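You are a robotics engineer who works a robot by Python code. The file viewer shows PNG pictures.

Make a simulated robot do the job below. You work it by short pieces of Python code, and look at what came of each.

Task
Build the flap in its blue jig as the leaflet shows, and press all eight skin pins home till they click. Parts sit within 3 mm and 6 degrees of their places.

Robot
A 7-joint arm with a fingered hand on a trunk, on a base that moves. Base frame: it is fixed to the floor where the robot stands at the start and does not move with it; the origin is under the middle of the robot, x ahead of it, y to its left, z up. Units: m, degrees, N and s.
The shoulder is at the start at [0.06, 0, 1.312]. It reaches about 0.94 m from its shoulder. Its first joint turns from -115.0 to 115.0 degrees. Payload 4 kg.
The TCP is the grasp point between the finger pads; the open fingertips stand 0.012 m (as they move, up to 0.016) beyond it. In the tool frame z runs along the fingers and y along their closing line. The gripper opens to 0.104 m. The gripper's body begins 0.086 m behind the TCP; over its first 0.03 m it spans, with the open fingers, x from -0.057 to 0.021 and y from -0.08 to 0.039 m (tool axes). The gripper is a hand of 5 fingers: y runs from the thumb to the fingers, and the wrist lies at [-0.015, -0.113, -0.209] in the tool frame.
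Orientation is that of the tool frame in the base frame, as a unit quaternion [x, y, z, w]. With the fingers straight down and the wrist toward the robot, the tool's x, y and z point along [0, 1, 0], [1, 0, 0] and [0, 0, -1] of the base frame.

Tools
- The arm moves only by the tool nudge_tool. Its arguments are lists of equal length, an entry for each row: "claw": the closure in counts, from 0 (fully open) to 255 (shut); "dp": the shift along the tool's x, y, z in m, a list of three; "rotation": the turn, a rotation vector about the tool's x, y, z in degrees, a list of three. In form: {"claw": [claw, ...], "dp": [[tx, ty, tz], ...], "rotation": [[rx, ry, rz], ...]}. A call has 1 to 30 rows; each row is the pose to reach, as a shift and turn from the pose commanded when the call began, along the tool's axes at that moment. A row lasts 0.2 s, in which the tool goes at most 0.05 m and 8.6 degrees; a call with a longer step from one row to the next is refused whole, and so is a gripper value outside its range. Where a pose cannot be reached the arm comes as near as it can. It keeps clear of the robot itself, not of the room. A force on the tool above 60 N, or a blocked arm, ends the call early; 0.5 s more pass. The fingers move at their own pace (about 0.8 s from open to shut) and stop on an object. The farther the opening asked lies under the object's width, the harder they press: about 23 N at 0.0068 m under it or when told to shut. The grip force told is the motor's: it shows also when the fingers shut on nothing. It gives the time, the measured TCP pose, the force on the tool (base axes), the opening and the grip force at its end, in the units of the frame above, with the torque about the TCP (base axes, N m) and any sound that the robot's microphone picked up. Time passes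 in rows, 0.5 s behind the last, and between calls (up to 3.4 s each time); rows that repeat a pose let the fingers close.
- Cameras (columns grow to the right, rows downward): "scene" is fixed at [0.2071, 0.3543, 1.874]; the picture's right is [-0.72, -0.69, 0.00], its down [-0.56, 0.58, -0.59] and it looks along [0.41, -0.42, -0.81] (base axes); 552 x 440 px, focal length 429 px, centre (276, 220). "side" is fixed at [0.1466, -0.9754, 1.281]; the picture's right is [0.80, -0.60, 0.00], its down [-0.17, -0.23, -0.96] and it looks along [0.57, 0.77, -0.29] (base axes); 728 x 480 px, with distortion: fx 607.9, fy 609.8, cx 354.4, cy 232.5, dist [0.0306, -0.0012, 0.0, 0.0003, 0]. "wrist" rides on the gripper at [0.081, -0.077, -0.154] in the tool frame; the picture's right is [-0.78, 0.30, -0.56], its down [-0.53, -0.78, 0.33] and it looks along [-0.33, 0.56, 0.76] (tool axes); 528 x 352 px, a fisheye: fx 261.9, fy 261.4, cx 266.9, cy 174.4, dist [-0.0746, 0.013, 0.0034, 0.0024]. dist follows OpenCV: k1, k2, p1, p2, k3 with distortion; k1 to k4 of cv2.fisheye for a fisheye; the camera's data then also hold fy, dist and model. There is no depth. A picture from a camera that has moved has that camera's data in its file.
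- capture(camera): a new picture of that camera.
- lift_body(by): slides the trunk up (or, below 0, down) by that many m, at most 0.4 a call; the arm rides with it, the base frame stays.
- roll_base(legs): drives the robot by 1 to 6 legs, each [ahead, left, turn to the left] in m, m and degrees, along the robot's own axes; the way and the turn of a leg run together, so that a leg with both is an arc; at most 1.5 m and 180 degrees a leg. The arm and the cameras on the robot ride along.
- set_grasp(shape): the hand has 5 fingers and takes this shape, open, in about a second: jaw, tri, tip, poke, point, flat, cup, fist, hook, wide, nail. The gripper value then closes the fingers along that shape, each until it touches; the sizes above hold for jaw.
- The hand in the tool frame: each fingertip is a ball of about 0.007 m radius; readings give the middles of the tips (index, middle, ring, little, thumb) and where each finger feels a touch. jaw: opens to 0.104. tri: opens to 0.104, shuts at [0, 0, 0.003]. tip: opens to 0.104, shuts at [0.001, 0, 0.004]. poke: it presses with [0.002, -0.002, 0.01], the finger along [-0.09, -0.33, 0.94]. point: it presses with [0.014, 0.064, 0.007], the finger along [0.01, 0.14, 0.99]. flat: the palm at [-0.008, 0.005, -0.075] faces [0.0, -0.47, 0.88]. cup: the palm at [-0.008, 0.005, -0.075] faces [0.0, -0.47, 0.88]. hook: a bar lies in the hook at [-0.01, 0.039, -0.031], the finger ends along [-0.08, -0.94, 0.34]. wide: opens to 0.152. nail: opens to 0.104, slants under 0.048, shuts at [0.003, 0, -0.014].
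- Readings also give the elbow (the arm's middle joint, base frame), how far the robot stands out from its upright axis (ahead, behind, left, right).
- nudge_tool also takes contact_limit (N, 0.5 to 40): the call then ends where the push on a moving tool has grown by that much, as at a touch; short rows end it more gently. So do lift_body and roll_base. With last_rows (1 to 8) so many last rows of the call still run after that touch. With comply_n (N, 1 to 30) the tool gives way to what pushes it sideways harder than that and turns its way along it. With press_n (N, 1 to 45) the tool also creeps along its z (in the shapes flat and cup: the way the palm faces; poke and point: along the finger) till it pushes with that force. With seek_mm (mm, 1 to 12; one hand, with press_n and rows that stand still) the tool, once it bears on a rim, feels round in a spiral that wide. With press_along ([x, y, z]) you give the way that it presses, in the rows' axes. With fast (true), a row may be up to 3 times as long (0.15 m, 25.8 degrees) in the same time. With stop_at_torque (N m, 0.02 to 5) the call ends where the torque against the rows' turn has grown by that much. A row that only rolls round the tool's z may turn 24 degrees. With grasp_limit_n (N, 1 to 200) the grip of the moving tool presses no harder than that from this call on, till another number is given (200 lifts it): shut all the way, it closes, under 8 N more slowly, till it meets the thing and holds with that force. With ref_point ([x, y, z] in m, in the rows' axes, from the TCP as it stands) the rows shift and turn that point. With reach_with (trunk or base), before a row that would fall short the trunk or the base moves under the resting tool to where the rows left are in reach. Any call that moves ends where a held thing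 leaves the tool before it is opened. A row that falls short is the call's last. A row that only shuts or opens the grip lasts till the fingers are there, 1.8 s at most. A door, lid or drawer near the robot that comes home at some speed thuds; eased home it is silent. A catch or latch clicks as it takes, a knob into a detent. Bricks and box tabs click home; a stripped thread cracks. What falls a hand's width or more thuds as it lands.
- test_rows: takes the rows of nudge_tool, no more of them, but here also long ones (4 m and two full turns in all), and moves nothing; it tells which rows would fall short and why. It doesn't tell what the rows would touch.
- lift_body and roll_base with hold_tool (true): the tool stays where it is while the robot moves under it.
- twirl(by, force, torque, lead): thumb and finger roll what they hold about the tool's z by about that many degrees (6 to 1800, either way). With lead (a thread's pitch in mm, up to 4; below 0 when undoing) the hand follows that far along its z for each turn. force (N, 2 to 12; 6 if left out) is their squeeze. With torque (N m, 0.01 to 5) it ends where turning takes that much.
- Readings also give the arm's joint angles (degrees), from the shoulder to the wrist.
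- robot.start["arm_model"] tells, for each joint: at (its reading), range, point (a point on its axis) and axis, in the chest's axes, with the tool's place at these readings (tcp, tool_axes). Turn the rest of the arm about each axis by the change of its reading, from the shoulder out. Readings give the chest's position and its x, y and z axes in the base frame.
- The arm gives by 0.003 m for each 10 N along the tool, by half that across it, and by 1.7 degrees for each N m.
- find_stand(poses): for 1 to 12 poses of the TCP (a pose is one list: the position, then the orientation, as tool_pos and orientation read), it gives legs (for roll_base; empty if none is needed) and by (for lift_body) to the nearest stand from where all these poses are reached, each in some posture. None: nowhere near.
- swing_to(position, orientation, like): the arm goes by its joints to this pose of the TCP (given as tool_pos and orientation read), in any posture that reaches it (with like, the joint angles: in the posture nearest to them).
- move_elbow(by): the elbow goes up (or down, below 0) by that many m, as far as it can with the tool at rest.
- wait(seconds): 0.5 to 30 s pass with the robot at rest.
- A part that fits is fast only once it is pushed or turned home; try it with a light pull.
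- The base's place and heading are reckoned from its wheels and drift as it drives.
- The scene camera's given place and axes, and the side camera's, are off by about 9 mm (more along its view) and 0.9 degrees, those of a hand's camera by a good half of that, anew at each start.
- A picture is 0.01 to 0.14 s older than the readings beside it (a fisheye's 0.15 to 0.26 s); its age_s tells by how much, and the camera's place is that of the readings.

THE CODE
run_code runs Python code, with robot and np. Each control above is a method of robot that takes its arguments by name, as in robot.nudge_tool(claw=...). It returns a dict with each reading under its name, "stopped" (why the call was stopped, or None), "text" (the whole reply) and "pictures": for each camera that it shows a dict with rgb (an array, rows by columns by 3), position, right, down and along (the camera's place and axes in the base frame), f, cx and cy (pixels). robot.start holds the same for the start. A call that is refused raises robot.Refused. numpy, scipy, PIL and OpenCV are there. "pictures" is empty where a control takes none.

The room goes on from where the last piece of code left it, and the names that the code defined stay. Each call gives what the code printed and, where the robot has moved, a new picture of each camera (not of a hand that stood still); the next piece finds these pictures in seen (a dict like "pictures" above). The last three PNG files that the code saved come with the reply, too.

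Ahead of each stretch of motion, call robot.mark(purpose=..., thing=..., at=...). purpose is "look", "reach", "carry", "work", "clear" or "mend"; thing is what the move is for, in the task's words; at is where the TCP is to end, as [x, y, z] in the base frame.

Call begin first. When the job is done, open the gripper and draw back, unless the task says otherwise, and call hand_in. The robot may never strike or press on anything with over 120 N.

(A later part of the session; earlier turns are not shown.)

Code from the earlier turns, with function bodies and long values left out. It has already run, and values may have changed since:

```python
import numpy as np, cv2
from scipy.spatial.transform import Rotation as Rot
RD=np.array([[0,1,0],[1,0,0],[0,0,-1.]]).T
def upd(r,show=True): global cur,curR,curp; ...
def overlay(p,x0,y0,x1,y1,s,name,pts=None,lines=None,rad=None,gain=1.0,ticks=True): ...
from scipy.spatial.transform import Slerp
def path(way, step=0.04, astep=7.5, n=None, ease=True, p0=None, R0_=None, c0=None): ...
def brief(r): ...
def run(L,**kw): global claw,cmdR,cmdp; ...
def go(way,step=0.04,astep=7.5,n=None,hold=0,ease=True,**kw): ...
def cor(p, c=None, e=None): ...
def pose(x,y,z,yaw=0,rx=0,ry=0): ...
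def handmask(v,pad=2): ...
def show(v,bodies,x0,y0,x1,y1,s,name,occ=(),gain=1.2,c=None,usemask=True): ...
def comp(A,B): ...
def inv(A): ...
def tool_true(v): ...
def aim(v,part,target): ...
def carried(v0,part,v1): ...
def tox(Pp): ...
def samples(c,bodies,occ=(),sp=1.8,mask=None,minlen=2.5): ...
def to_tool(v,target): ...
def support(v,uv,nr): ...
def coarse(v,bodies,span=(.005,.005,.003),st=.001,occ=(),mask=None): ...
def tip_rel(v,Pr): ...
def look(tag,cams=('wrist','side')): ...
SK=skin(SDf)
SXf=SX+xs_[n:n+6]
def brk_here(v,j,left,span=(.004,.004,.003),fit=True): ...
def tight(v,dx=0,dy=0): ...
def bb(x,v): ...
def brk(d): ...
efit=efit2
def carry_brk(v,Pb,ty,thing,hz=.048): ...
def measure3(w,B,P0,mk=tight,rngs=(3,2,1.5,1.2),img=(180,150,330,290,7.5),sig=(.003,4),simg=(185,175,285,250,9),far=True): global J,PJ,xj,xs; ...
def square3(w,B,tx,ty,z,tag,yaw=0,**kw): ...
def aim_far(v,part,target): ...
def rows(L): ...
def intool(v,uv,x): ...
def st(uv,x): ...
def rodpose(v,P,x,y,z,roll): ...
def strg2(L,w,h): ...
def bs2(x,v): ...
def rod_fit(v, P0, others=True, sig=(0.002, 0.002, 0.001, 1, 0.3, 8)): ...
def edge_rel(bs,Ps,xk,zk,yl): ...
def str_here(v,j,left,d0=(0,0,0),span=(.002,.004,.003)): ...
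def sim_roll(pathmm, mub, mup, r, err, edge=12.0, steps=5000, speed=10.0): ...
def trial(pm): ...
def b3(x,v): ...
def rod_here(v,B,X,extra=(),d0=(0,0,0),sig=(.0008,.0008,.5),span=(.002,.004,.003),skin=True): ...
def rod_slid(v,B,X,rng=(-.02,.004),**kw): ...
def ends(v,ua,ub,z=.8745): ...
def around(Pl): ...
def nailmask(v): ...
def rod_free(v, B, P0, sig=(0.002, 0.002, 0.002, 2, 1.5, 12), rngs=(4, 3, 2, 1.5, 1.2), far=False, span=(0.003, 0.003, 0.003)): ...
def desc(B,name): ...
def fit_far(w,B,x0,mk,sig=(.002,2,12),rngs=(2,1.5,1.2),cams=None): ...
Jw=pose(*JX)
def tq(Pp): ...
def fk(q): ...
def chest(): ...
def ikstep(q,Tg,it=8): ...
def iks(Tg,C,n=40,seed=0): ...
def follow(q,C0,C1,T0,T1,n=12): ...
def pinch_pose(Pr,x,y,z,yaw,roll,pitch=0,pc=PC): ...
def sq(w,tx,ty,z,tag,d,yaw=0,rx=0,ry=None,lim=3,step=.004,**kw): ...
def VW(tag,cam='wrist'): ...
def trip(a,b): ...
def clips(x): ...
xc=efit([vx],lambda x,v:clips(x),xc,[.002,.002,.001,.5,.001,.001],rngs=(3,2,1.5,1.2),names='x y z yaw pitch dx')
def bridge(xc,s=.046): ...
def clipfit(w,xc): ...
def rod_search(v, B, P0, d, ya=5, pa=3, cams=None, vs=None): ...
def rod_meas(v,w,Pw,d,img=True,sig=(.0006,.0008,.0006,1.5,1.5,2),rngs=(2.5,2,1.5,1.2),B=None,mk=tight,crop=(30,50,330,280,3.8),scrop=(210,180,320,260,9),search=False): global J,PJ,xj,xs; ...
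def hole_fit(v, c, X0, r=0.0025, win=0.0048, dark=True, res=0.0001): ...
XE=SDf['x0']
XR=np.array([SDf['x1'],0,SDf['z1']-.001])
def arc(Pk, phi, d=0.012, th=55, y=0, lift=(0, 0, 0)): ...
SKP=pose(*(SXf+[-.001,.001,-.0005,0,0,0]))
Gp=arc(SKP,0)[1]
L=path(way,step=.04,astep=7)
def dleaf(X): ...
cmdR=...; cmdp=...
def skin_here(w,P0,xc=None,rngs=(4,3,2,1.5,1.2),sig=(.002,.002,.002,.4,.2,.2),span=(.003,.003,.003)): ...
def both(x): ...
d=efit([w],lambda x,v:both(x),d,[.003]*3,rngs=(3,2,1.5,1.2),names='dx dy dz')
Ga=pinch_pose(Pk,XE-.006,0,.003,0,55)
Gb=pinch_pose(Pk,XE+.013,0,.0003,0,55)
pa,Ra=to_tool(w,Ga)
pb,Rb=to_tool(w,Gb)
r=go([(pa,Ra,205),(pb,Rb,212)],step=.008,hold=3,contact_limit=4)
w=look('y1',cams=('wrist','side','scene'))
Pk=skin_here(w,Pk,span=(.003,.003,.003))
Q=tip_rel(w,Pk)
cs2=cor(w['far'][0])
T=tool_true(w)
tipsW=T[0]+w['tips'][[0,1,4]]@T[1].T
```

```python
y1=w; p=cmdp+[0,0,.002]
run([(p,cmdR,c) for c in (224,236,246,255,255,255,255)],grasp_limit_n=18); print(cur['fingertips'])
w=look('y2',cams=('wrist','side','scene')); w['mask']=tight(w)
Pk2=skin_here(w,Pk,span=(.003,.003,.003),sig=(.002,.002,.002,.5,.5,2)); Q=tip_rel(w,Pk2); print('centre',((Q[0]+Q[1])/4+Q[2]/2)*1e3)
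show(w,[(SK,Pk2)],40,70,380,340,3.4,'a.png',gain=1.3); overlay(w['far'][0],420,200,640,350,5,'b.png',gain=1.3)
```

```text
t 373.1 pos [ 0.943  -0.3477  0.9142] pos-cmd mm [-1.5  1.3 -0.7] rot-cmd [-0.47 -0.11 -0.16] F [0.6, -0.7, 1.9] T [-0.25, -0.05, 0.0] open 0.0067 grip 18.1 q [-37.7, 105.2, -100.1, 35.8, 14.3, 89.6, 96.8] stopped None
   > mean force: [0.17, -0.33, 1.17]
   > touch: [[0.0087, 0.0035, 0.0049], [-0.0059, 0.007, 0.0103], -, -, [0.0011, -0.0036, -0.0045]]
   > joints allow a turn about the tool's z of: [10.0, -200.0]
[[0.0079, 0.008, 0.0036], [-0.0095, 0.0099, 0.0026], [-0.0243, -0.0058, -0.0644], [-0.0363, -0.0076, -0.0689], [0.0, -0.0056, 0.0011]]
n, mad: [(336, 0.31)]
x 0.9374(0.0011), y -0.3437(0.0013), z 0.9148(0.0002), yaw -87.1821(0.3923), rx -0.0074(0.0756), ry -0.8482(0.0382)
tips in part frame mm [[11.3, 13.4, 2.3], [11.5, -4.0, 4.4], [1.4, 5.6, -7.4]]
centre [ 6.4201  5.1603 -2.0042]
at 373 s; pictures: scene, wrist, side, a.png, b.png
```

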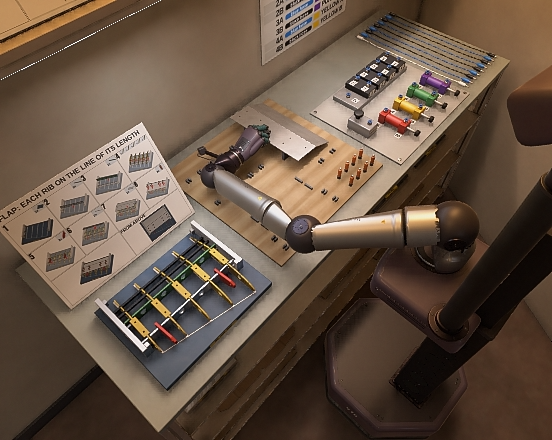

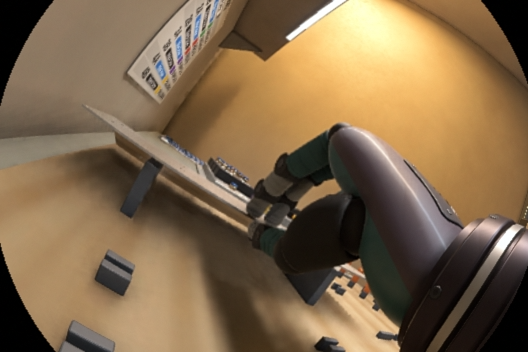

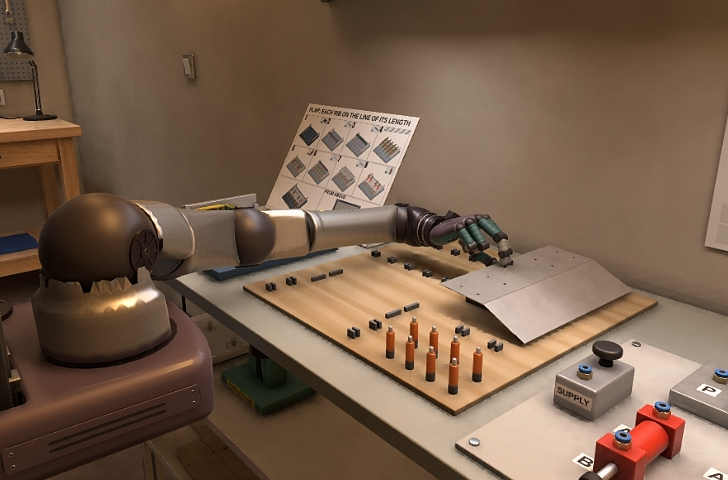

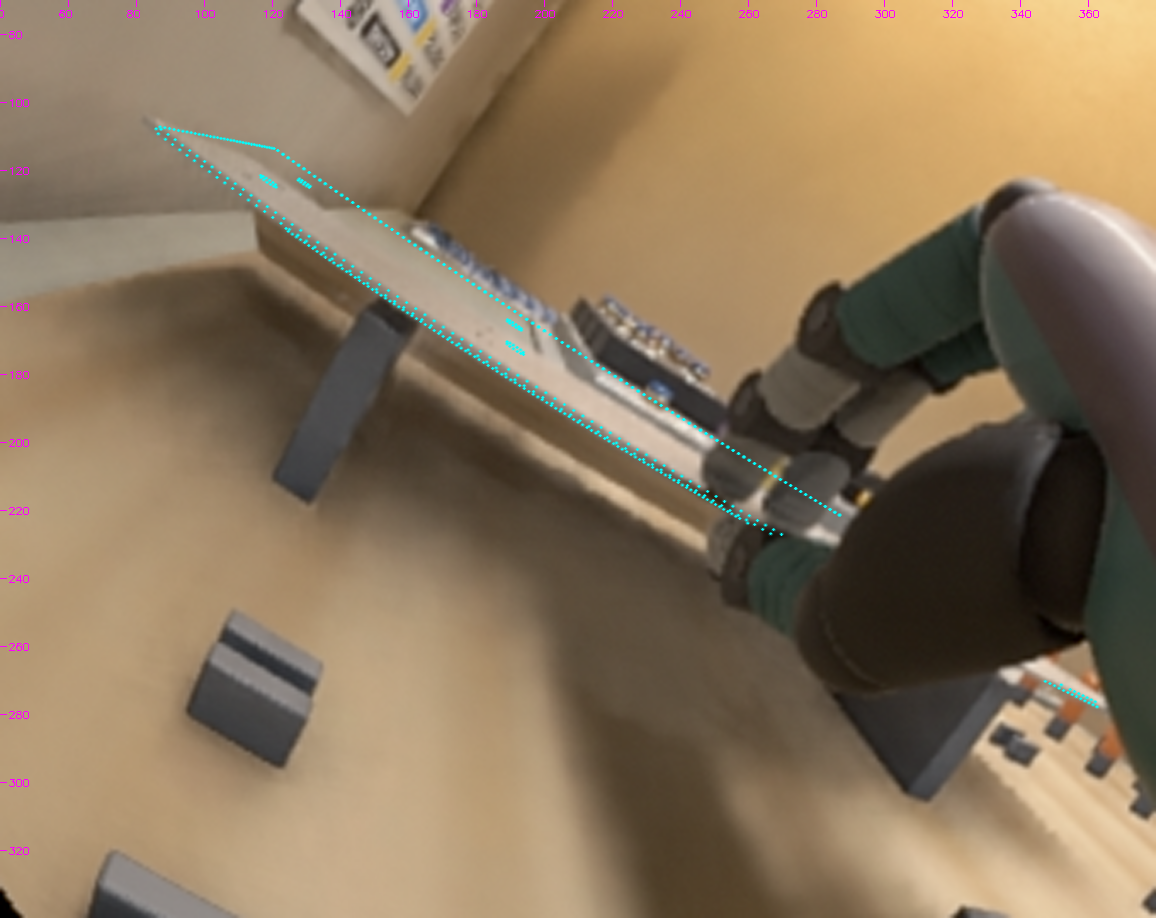

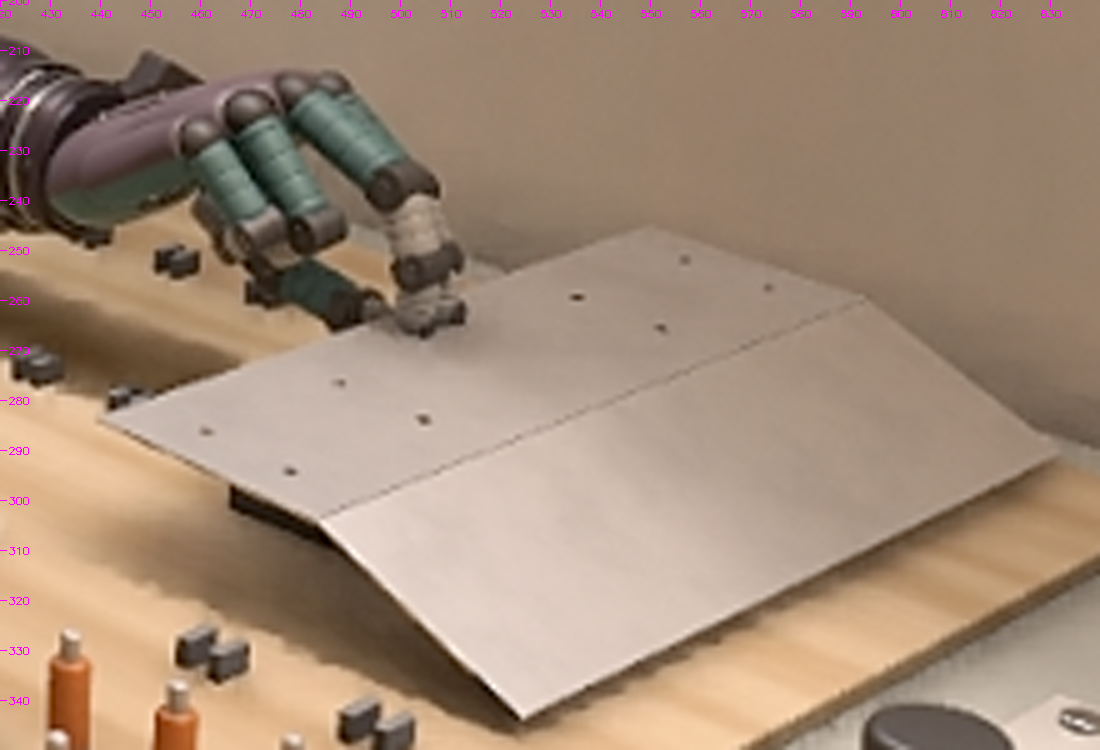

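```python
robot.mark(purpose='carry',thing='skin',at=[float(a) for a in comp(Jw,pose(.004,0,.05))[0]])
def about(Pk,pt,phi): return comp(comp(comp(Pk,pose(*pt)),pose(0,0,0,0,0,phi)),pose(*-np.array(pt)))
cs0=np.array([XE+.0135,0,-.0005]); Pk1=about(Pk,(.077,0,-.001),8.5); Pnow=about(Pk,(.077,0,-.001),3)
cpos=lambda P:P[0]+P[1]@cs0
way=[(cmdp+cpos(about(Pk1,XR,a))-cpos(Pnow),None) for a in (0,14,28,42)]; print([np.round(a[0],4) for a in way])
r=go(way,step=.014,hold=3); print(cur['fingertips'],r['elbow'])
w=look('y3',cams=('wrist','side','scene'))
```

```text
[array([ 0.9446, -0.3497,  0.9219]), array([ 0.9452, -0.3664,  0.9556]), array([ 0.9463, -0.3908,  0.9842]), array([ 0.9476, -0.4213,  1.0061])]
t 376.0 pos [ 0.9454 -0.4195  1.0061] pos-cmd mm [-2.2  1.8 -0. ] rot-cmd [-0.06 -0.15 -0.27] F [-2.1, 1.1, 2.0] T [0.03, -0.03, -0.02] open 0.0054 grip 18.1 q [-37.4, 98.8, -101.6, 48.9, 12.7, 76.9, 87.9] stopped None
   > mean force: [-1.42, 1.72, 0.95]
   > touch: [[0.0084, 0.0031, 0.0019], [-0.0087, 0.0031, 0.0001], -, -, [0.0, 0.0006, 0.0021]]
   > joints allow a turn about the tool's z of: [30.0, -190.0]
[[0.0089, 0.0071, 0.0033], [-0.0089, 0.0073, 0.003], [-0.0245, -0.0037, -0.0658], [-0.0369, -0.0061, -0.0714], [0.0, -0.003, 0.0005]] [0.5738, -0.1216, 1.0173]
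at 376 s; pictures: scene, wrist, side
```

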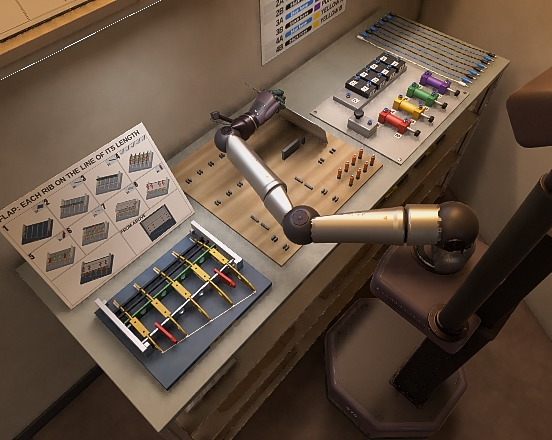

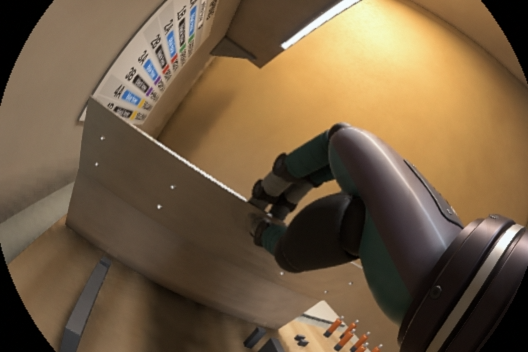

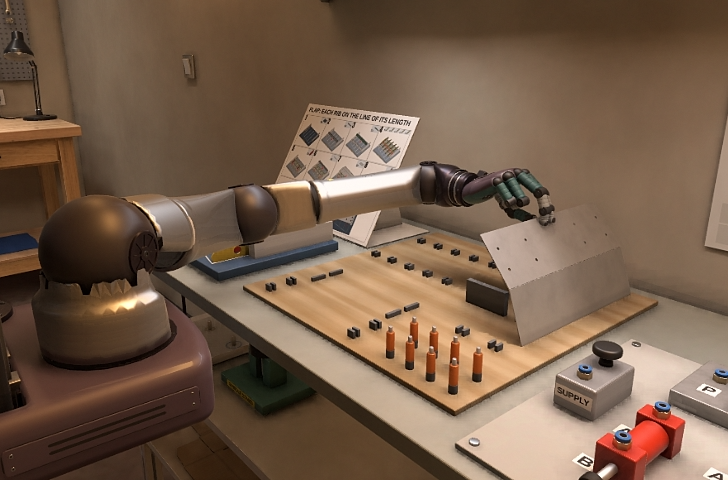

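```python
def skin_free(v,P0,sig=(.002,.002,.002,1.5,1.5,4),rngs=(5,4,3,2,1.5,1.2),far=True,cams=None,occ=()):
    C=comp(P0,pose(*cs0)); f=lambda x:comp(comp(C,pose(*x)),pose(*-cs0)); vs=[v]+(v['far'] if far else []); kw={}
    if cams: kw['cam']=lambda x,u:cams[[i for i,a in enumerate(vs) if a is u][0]]
    if occ: kw['occ']=lambda x:occ
    x=efit(vs,lambda x,u:[(SK,f(x))],np.zeros(6),list(sig),rngs=rngs,names='x y z yaw rx ry',**kw); return f(x)
w['mask']=tight(w); P0=about(Pk1,XR,42); T=tool_true(w); P0=(P0[0]+(T[0]+T[1]@[0,.002,.002])-cpos(P0),P0[1])
Pk3=skin_free(w,P0); Q=tip_rel(w,Pk3); print(np.round(tox(Pk3),4),'centre',((Q[0]+Q[1])/4+Q[2]/2)*1e3)
show(w,[(SK,Pk3)],40,70,400,352,3.2,'a.png',gain=1.4); show(w['far'][0],[(SK,Pk3)],460,180,650,360,5,'b.png',gain=1.3)
```

```text
n, mad: [(453, 0.46), (385, 0.23), (176, 0.33)]
x 0.0033(0.0001), y 0.0022(0.0002), z 0.0010(0.0001), yaw -0.2949(0.0485), rx 0.5674(0.0542), ry -0.9055(0.0628)
tips in part frame mm [[0.5, 6.7, 3.8], [0.3, -11.1, 4.0], [0.5, -2.3, -6.6]]
[  0.9492  -0.4233   1.0071 -87.7027   0.4281  49.5269] centre [ 0.4322 -2.2623 -1.3477]
at 376 s; pictures: a.png, b.png
```

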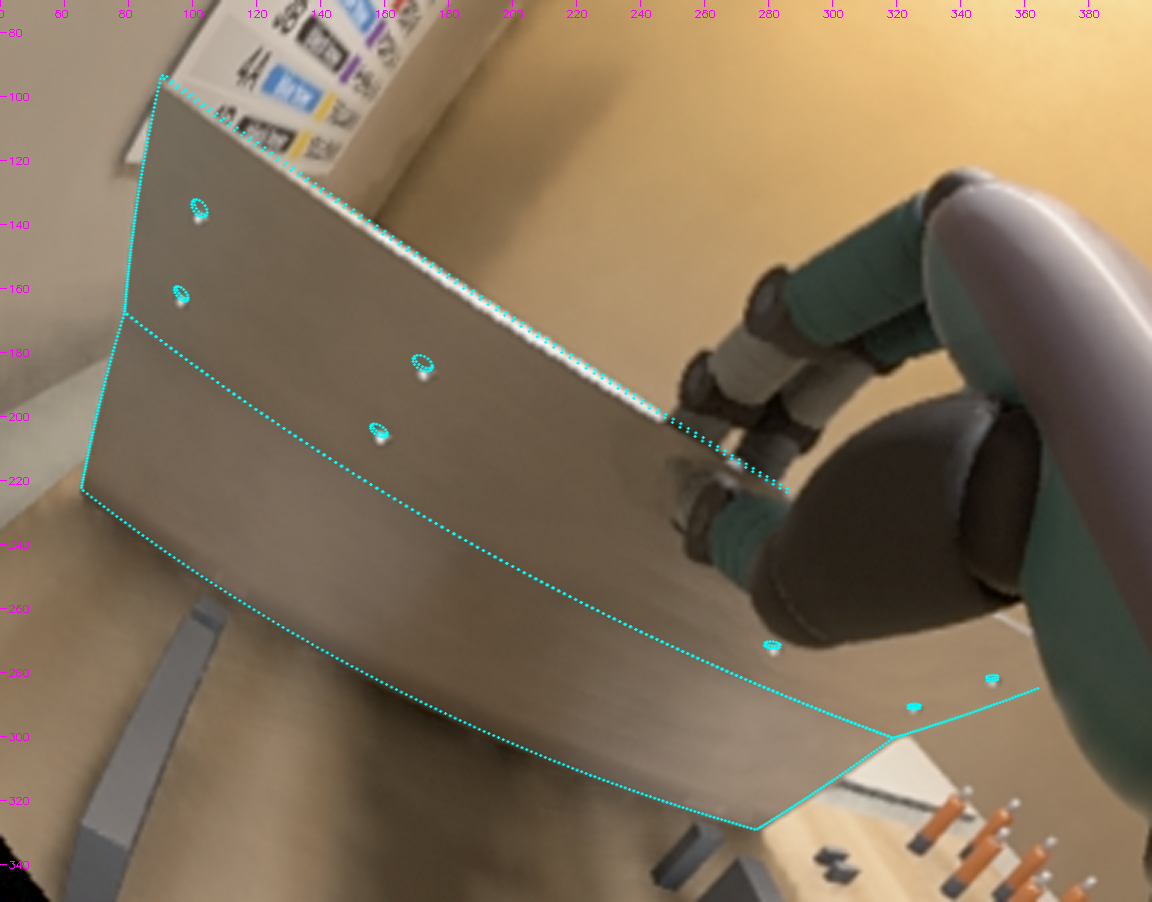

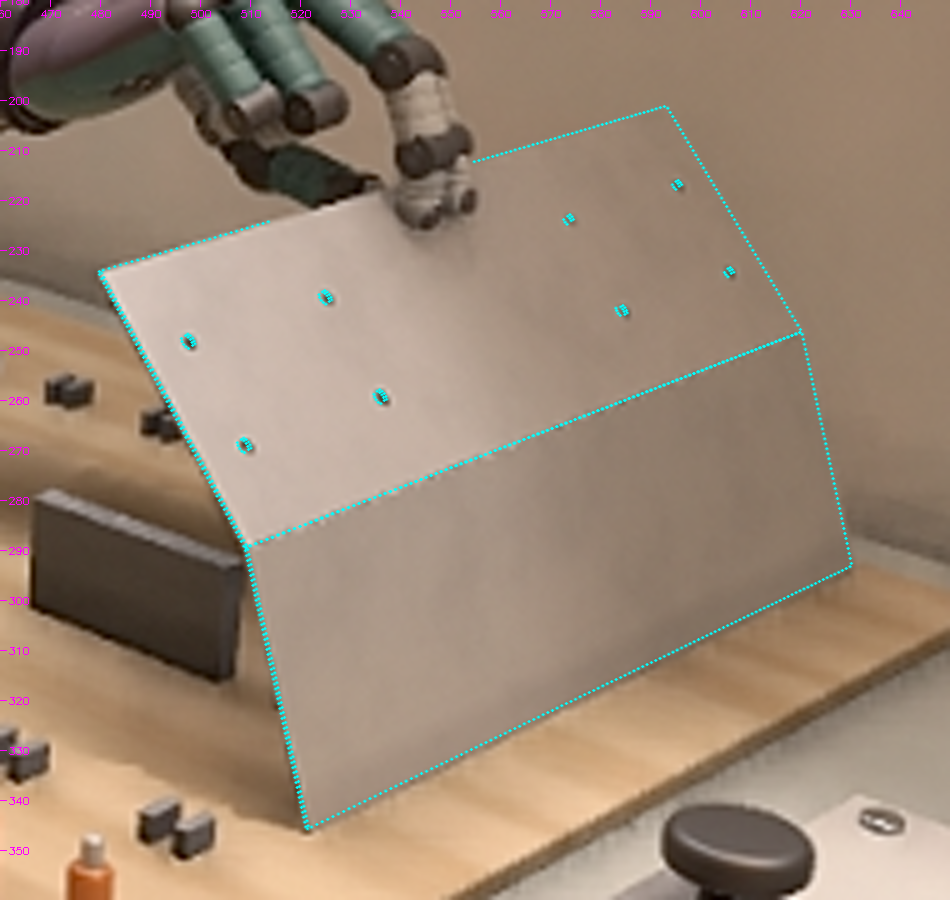

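```python
y3=w
r=go([(cmdp+SKP[1]@[.008,0,.008],None),(cmdp+SKP[1]@[.012,0,.036],None)],step=.008,hold=3); print(cur['fingertips'])
w=look('y4',cams=('wrist','side','scene')); w['mask']=tight(w)
def skin_search(v,P0,rng=np.arange(-12,12.1,.5),cams=None):
    vs=[v]+v['far']; cams=cams or [cor(u) for u in vs]; best=(-1,0)
    for a in rng:
        P=about(P0,cs0,a); s=0
        for u,c in zip(vs,cams):
            S=samples(c,[(SK,P)],(),mask=u.get('mask'))
            if len(S[2]): s+=support(u,S[3],S[4])
        if s>best[0]: best=(s,a)
    print('droop change',best); return about(P0,cs0,best[1])
cs0=np.array([0,-.002,-.0007])
P0=skin_search(w,carried(y3,Pk3,w),np.arange(-4,20.1,1)); Pk4=skin_free(w,P0); Q=tip_rel(w,Pk4); print(np.round(tox(Pk4),4),'centre',((Q[0]+Q[1])/4+Q[2]/2)*1e3)
show(w,[(SK,Pk4)],40,70,400,352,3.2,'a.png',gain=1.4); show(w['far'][0],[(SK,Pk4)],460,160,650,360,4.5,'b.png',gain=1.3)
```

```text
t 378.8 pos [ 0.9465 -0.4314  1.0417] pos-cmd mm [-1.6  1.9 -0.4] rot-cmd [ 0.04 -0.09 -0.16] F [-0.2, 0.3, -2.6] T [0.05, 0.02, -0.01] open 0.0045 grip 17.6 q [-37.2, 95.7, -102.1, 50.5, 11.4, 74.8, 85.0] stopped None
   > mean force: [0.14, 0.12, -1.89]
   > touch: [[0.0093, 0.0021, 0.001], [-0.0102, 0.0042, 0.0009], -, -, [0.0002, -0.0001, 0.0028]]
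   > joints allow a turn about the tool's z of: [30.0, -190.0]
[[0.0098, 0.0065, 0.0032], [-0.0102, 0.0074, 0.0033], [-0.0245, -0.0037, -0.0658], [-0.0369, -0.0061, -0.0714], [-0.0002, -0.004, 0.0013]]
droop change (np.float64(6.848791417546392), np.float64(11.0))
n, mad: [(451, 0.29), (347, 0.38), (168, 0.26)]
x 0.0010(0.0001), y -0.0018(0.0002), z 0.0001(0.0001), yaw 0.1328(0.0487), rx -3.2563(0.0524), ry 2.0347(0.0740)
tips in part frame mm [[-1.3, 9.1, 3.7], [-1.6, -10.9, 3.6], [1.9, -0.4, -7.0]]
[  0.9475  -0.4356   1.0424 -87.4166  -2.6585  62.6441] centre [ 0.2597 -0.6233 -1.6705]
at 379 s; pictures: scene, wrist, side, a.png, b.png
```

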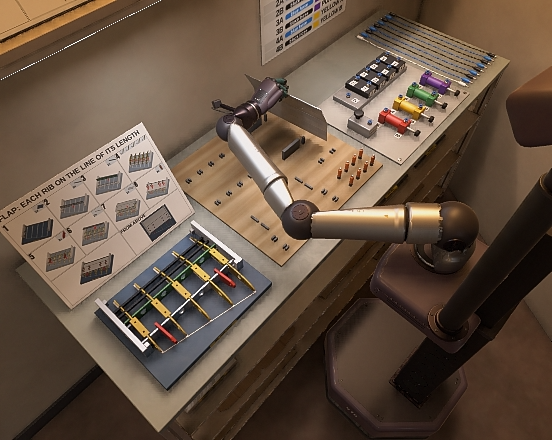

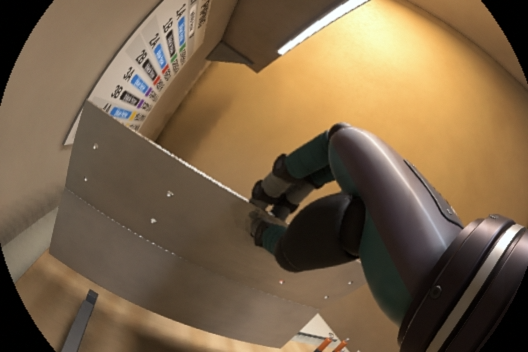

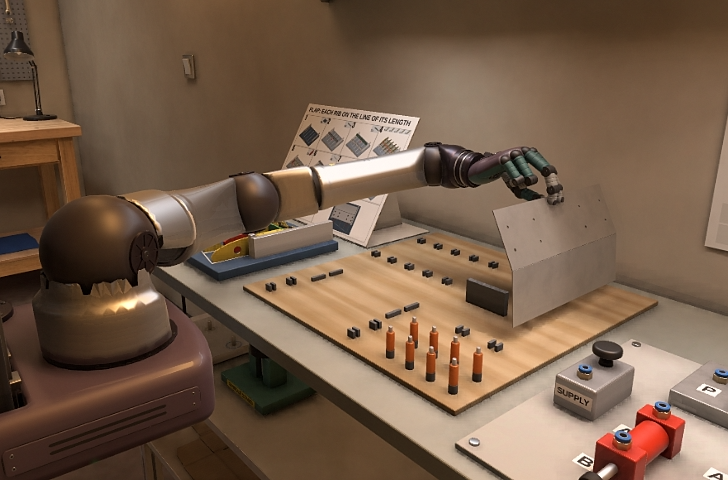

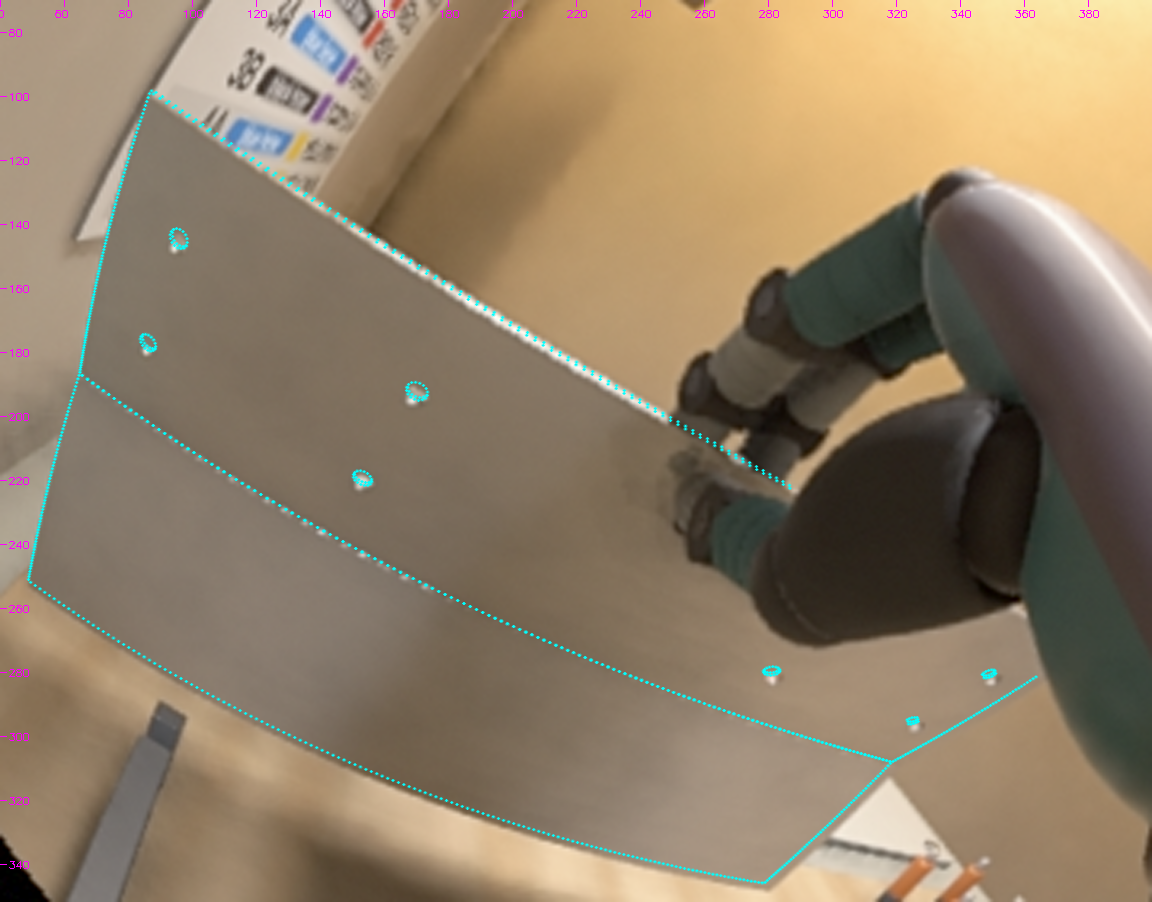

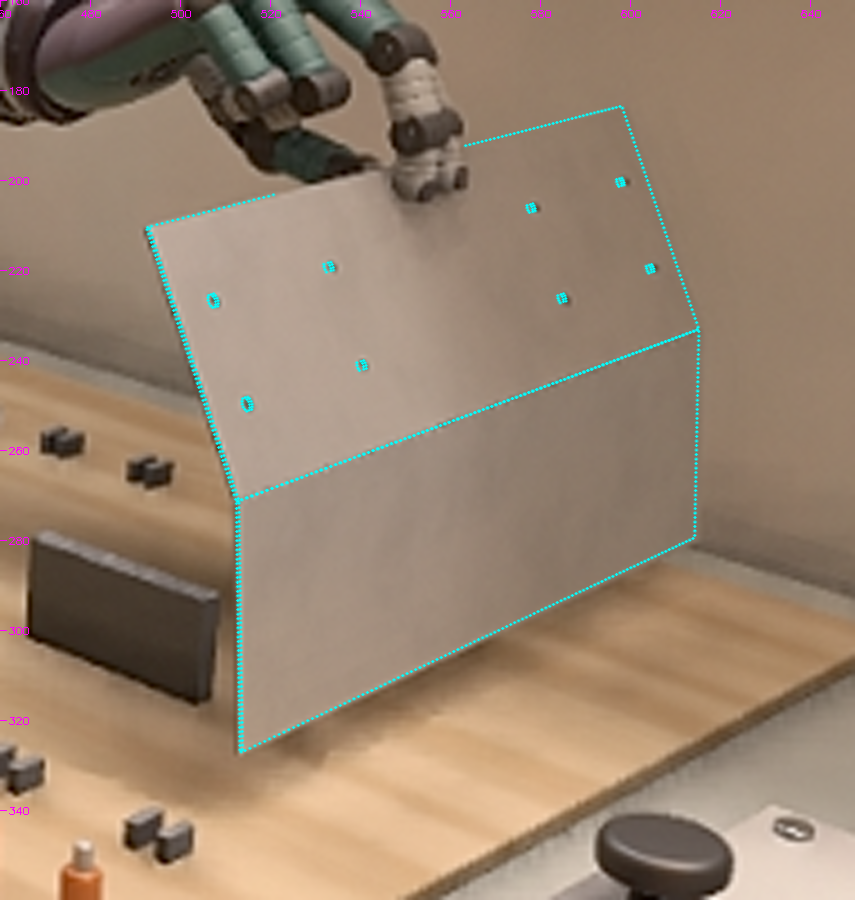

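```python
y4=w; Sin=comp(inv(tool_true(w)),Pk4)
def corners(T): 
    Q=comp(T,Sin); return Q[0]+np.array([[XE,.1493,0],[XE,-.1493,0],[.1554,.1493,-.03],[.1554,-.1493,-.03]])@Q[1].T
def hov(xr,zr,phi): 
    P=about(pose(0,0,0),XR,phi); return (P[0]+np.array([xr,0,zr])-XR,P[1])
Th=comp(comp(Jw,hov(.143,.058,62.6)),inv(Sin)); print(Th[0],np.round(Rot.from_matrix(Th[1]@RD.T).as_euler('ZYX',degrees=True),1))
Tend=comp(Jw,pinch_pose(pose(0,0,0),.002,0,.052,0,55))
C0=chest(); q0=np.array(cur['joint angles'])
for base in [(.05,-.11),(.03,-.08)]:
    sh=np.r_[base[0]-.2393,base[1]+.3301,0]; C1=(C0[0]+sh,C0[1]); T=(curp+[0,0,.065],curR); q,Q=follow(q0,C0,C0,(curp,curR),T); T=(T[0]+sh,T[1]); print(base)
    sl=Slerp([0,1],Rot.from_matrix([T[1],Th[1]]))
    for T1 in [(np.array([.73,-.02,1.11]),sl(.55).as_matrix()),Th,Tend]:
        q,Q=follow(q,C1,C1,T,T1,15); T=T1; P_=fk(q)[2]; print('   ',np.round(T1[0],3),np.round(Q[-1]),'elbow',np.round(C1[0]+C1[1]@P_[3],2),'wrist',np.round(C1[0]+C1[1]@P_[5],3),np.round(corners(T1)[2:],3).tolist())
```

```text
[0.7678 0.1807 1.0904] [ -2.  -55.1   2.4]
(0.05, -0.11)
    [ 0.73 -0.02  1.11] [-74.  88. -99.  92.  16.  22.  71.   0.] elbow [0.21 0.23 1.08] wrist [0.537 0.118 1.137] [[0.858, 0.07, 0.958], [0.678, -0.169, 0.96]]
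    [0.768 0.181 1.09 ] [-78.  80. -87.  88.  14. -11.  67.   0.] elbow [0.19 0.23 1.13] wrist [0.531 0.165 1.116] [[0.81, 0.332, 0.94], [0.823, 0.034, 0.94]]
    [0.674 0.177 0.936] [-93. 105. -84. 104.  33. -16.  74.   0.] elbow [0.1  0.23 0.98] wrist [0.438 0.152 0.963] [[0.71, 0.327, 0.781], [0.735, 0.029, 0.788]]
(0.03, -0.08)
    [ 0.73 -0.02  1.11] [-69.  87. -98.  91.  16.  18.  70.   0.] elbow [0.22 0.25 1.09] wrist [0.537 0.118 1.137] [[0.858, 0.07, 0.958], [0.678, -0.169, 0.96]]
    [0.768 0.181 1.09 ] [-73.  78. -85.  88.  12. -15.  67.   0.] elbow [0.19 0.25 1.14] wrist [0.531 0.165 1.116] [[0.81, 0.332, 0.94], [0.823, 0.034, 0.94]]
    [0.674 0.177 0.936] [-88. 103. -82. 104.  33. -22.  71.   0.] elbow [0.11 0.26 0.99] wrist [0.438 0.152 0.963] [[0.71, 0.327, 0.781], [0.735, 0.029, 0.788]]
at 379 s; pictures: none, as the robot has not moved
```

```python
r=go([(cmdp+[-.004,-.002,.066],None)],step=.014)
r=robot.roll_base(legs=[[-.196,.229,0]]); upd(r,False); cmdp=curp.copy(); cmdR=curR.copy(); brief(r); print(r['robot x, y, heading'],r['fingertips'])
w=look('y5',cams=('wrist','side','scene')); w['mask']=tight(w)
P0=skin_search(w,carried(y4,Pk4,w),np.arange(-4,8.1,1)); Pk5=skin_free(w,P0,far=False,sig=(.001,.001,.0005,1.5,1.5,4)); Q=tip_rel(w,Pk5); print(np.round(tox(Pk5),4),'centre',((Q[0]+Q[1])/4+Q[2]/2)*1e3)
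show(w,[(SK,Pk5)],20,70,400,352,3,'a.png',gain=1.4)
```

```text
t 380.7 pos [ 0.9437 -0.4335  1.1077] pos-cmd mm [-0.4  1.8 -0.4] rot-cmd [ 0.04 -0.04 -0.32] F [0.0, -0.3, -2.3] T [0.08, -0.01, 0.01] open 0.0047 grip 18.0 q [-37.1, 89.6, -103.3, 50.8, 9.0, 74.0, 80.0] stopped None
   > touch: [[0.0097, 0.0021, 0.0015], [-0.0113, 0.0037, 0.0003], -, -, [-0.0003, 0.0, 0.0037]]
   > joints allow a turn about the tool's z of: [30.0, -180.0]
t 383.1 pos [ 0.7481 -0.2007  1.1074] pos-cmd mm [0. 0. 0.] rot-cmd [0. 0. 0.] F [-0.3, 0.9, -3.1] T [0.03, -0.05, 0.02] open 0.0043 grip 18.3 q [-37.2, 89.7, -103.3, 50.9, 9.0, 73.9, 80.0] stopped None
   > touch: [[0.006, 0.0028, 0.0012], [-0.0099, 0.0033, 0.001], -, -, [-0.0007, 0.0007, 0.0026]]
[0.0426, -0.1045, 0.0] [[0.0056, 0.0059, 0.0024], [-0.011, 0.0072, 0.0028], [-0.0245, -0.0037, -0.0658], [-0.0369, -0.0061, -0.0714], [-0.0007, -0.0049, 0.0013]]
droop change (np.float64(8.181565343977404), np.float64(1.0))
n, mad: [(627, 0.3)]
x 0.0001(0.0002), y 0.0008(0.0003), z -0.0008(0.0003), yaw -1.3140(0.0828), rx 4.1195(0.0825), ry -1.4594(0.0999)
tips in part frame mm [[-1.9, 4.4, 3.0], [-1.7, -12.2, 4.7], [2.2, -2.1, -7.0]]
[  0.7505  -0.2054   1.1081 -89.8392  -1.2593  62.0909] centre [ 0.2075 -2.9758 -1.5971]
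at 383 s; pictures: scene, wrist, side, a.png
```

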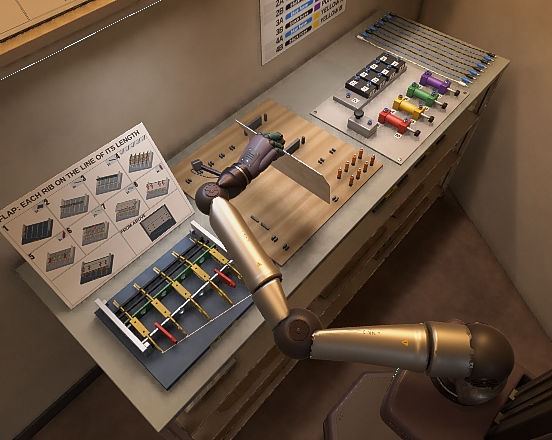

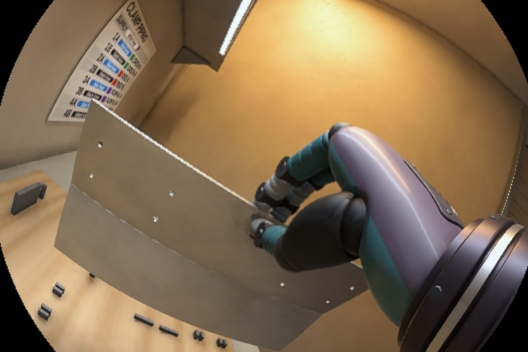

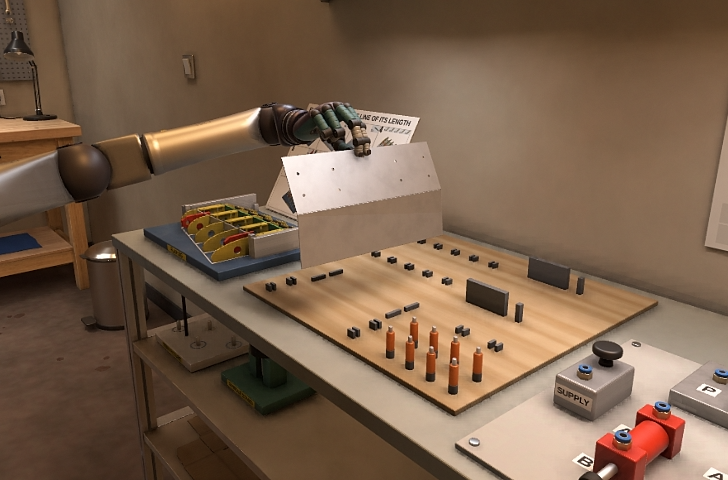

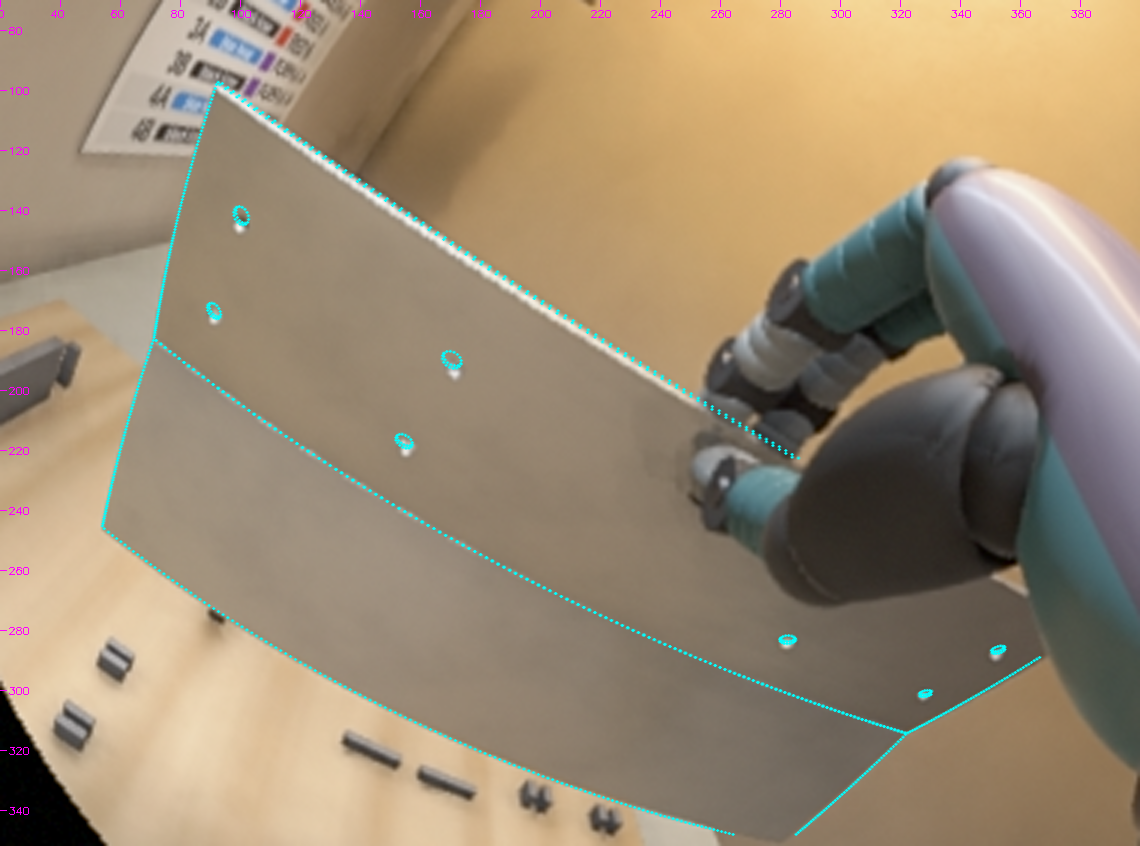

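```python
y5=w; Sin=comp(inv(tool_true(w)),Pk5)
ph=np.degrees(np.arcsin(-Pk5[1][2,0])); print('droop',ph,'edge dir',Pk5[1][:,1])
pe,Re=aim(w,Pk5,comp(Jw,hov(.140,.060,ph)))
sl=Slerp([0,1],Rot.from_matrix([cmdR,Re]))
way=[(np.array([.725,-.04,1.112]),sl(.5).as_matrix()),(np.array([.745,.12,1.106]),sl(.93).as_matrix()),(pe,Re)]
L=path(way,step=.024,astep=4.5); print(len(L))
for pp,RR,c in L[::4]: print(np.round(corners((pp,RR)),3).tolist())
r=run(L+[L[-1]]*3); print(r['fingertips'],r['elbow'])
w=look('y6',cams=('wrist','side','scene'))
```

```text
droop 62.07746083715063 edge dir [ 0.9996  0.0223 -0.0102]
24
[[0.897, -0.186, 1.116], [0.599, -0.202, 1.118], [0.899, -0.236, 0.956], [0.6, -0.253, 0.958]]
[[0.875, -0.088, 1.119], [0.593, -0.188, 1.12], [0.891, -0.136, 0.959], [0.61, -0.236, 0.96]]
[[0.846, 0.014, 1.12], [0.607, -0.166, 1.121], [0.876, -0.027, 0.961], [0.637, -0.206, 0.961]]
[[0.813, 0.11, 1.121], [0.639, -0.132, 1.121], [0.854, 0.081, 0.961], [0.679, -0.161, 0.961]]
[[0.781, 0.2, 1.119], [0.686, -0.084, 1.118], [0.829, 0.184, 0.959], [0.734, -0.099, 0.958]]
[[0.753, 0.283, 1.114], [0.74, -0.015, 1.113], [0.804, 0.281, 0.954], [0.791, -0.017, 0.953]]
t 388.5 pos [0.7621 0.1808 1.092 ] pos-cmd mm [-1.  -0.  -0.2] rot-cmd [0.05 0.07 0.24] F [0.7, 0.0, -2.5] T [0.0, 0.06, 0.02] open 0.004 grip 18.5 q [-75.5, 75.5, -83.8, 90.7, 10.5, -19.8, 65.3] stopped None
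   > mean force: [-0.05, 0.34, -2.13]
   > touch: [[0.0065, 0.0002, 0.0013], [-0.011, 0.0021, 0.0016], -, -, [-0.0006, -0.0006, 0.0031]]
   > joints allow a turn about the tool's z of: [160.0, -280.0]
[[0.0057, 0.0051, 0.0032], [-0.011, 0.0072, 0.0028], [-0.0245, -0.0037, -0.0658], [-0.0369, -0.0061, -0.0714], [-0.0019, -0.0056, 0.0021]] [0.1863, 0.2265, 1.1566]
at 389 s; pictures: scene, wrist, side
```

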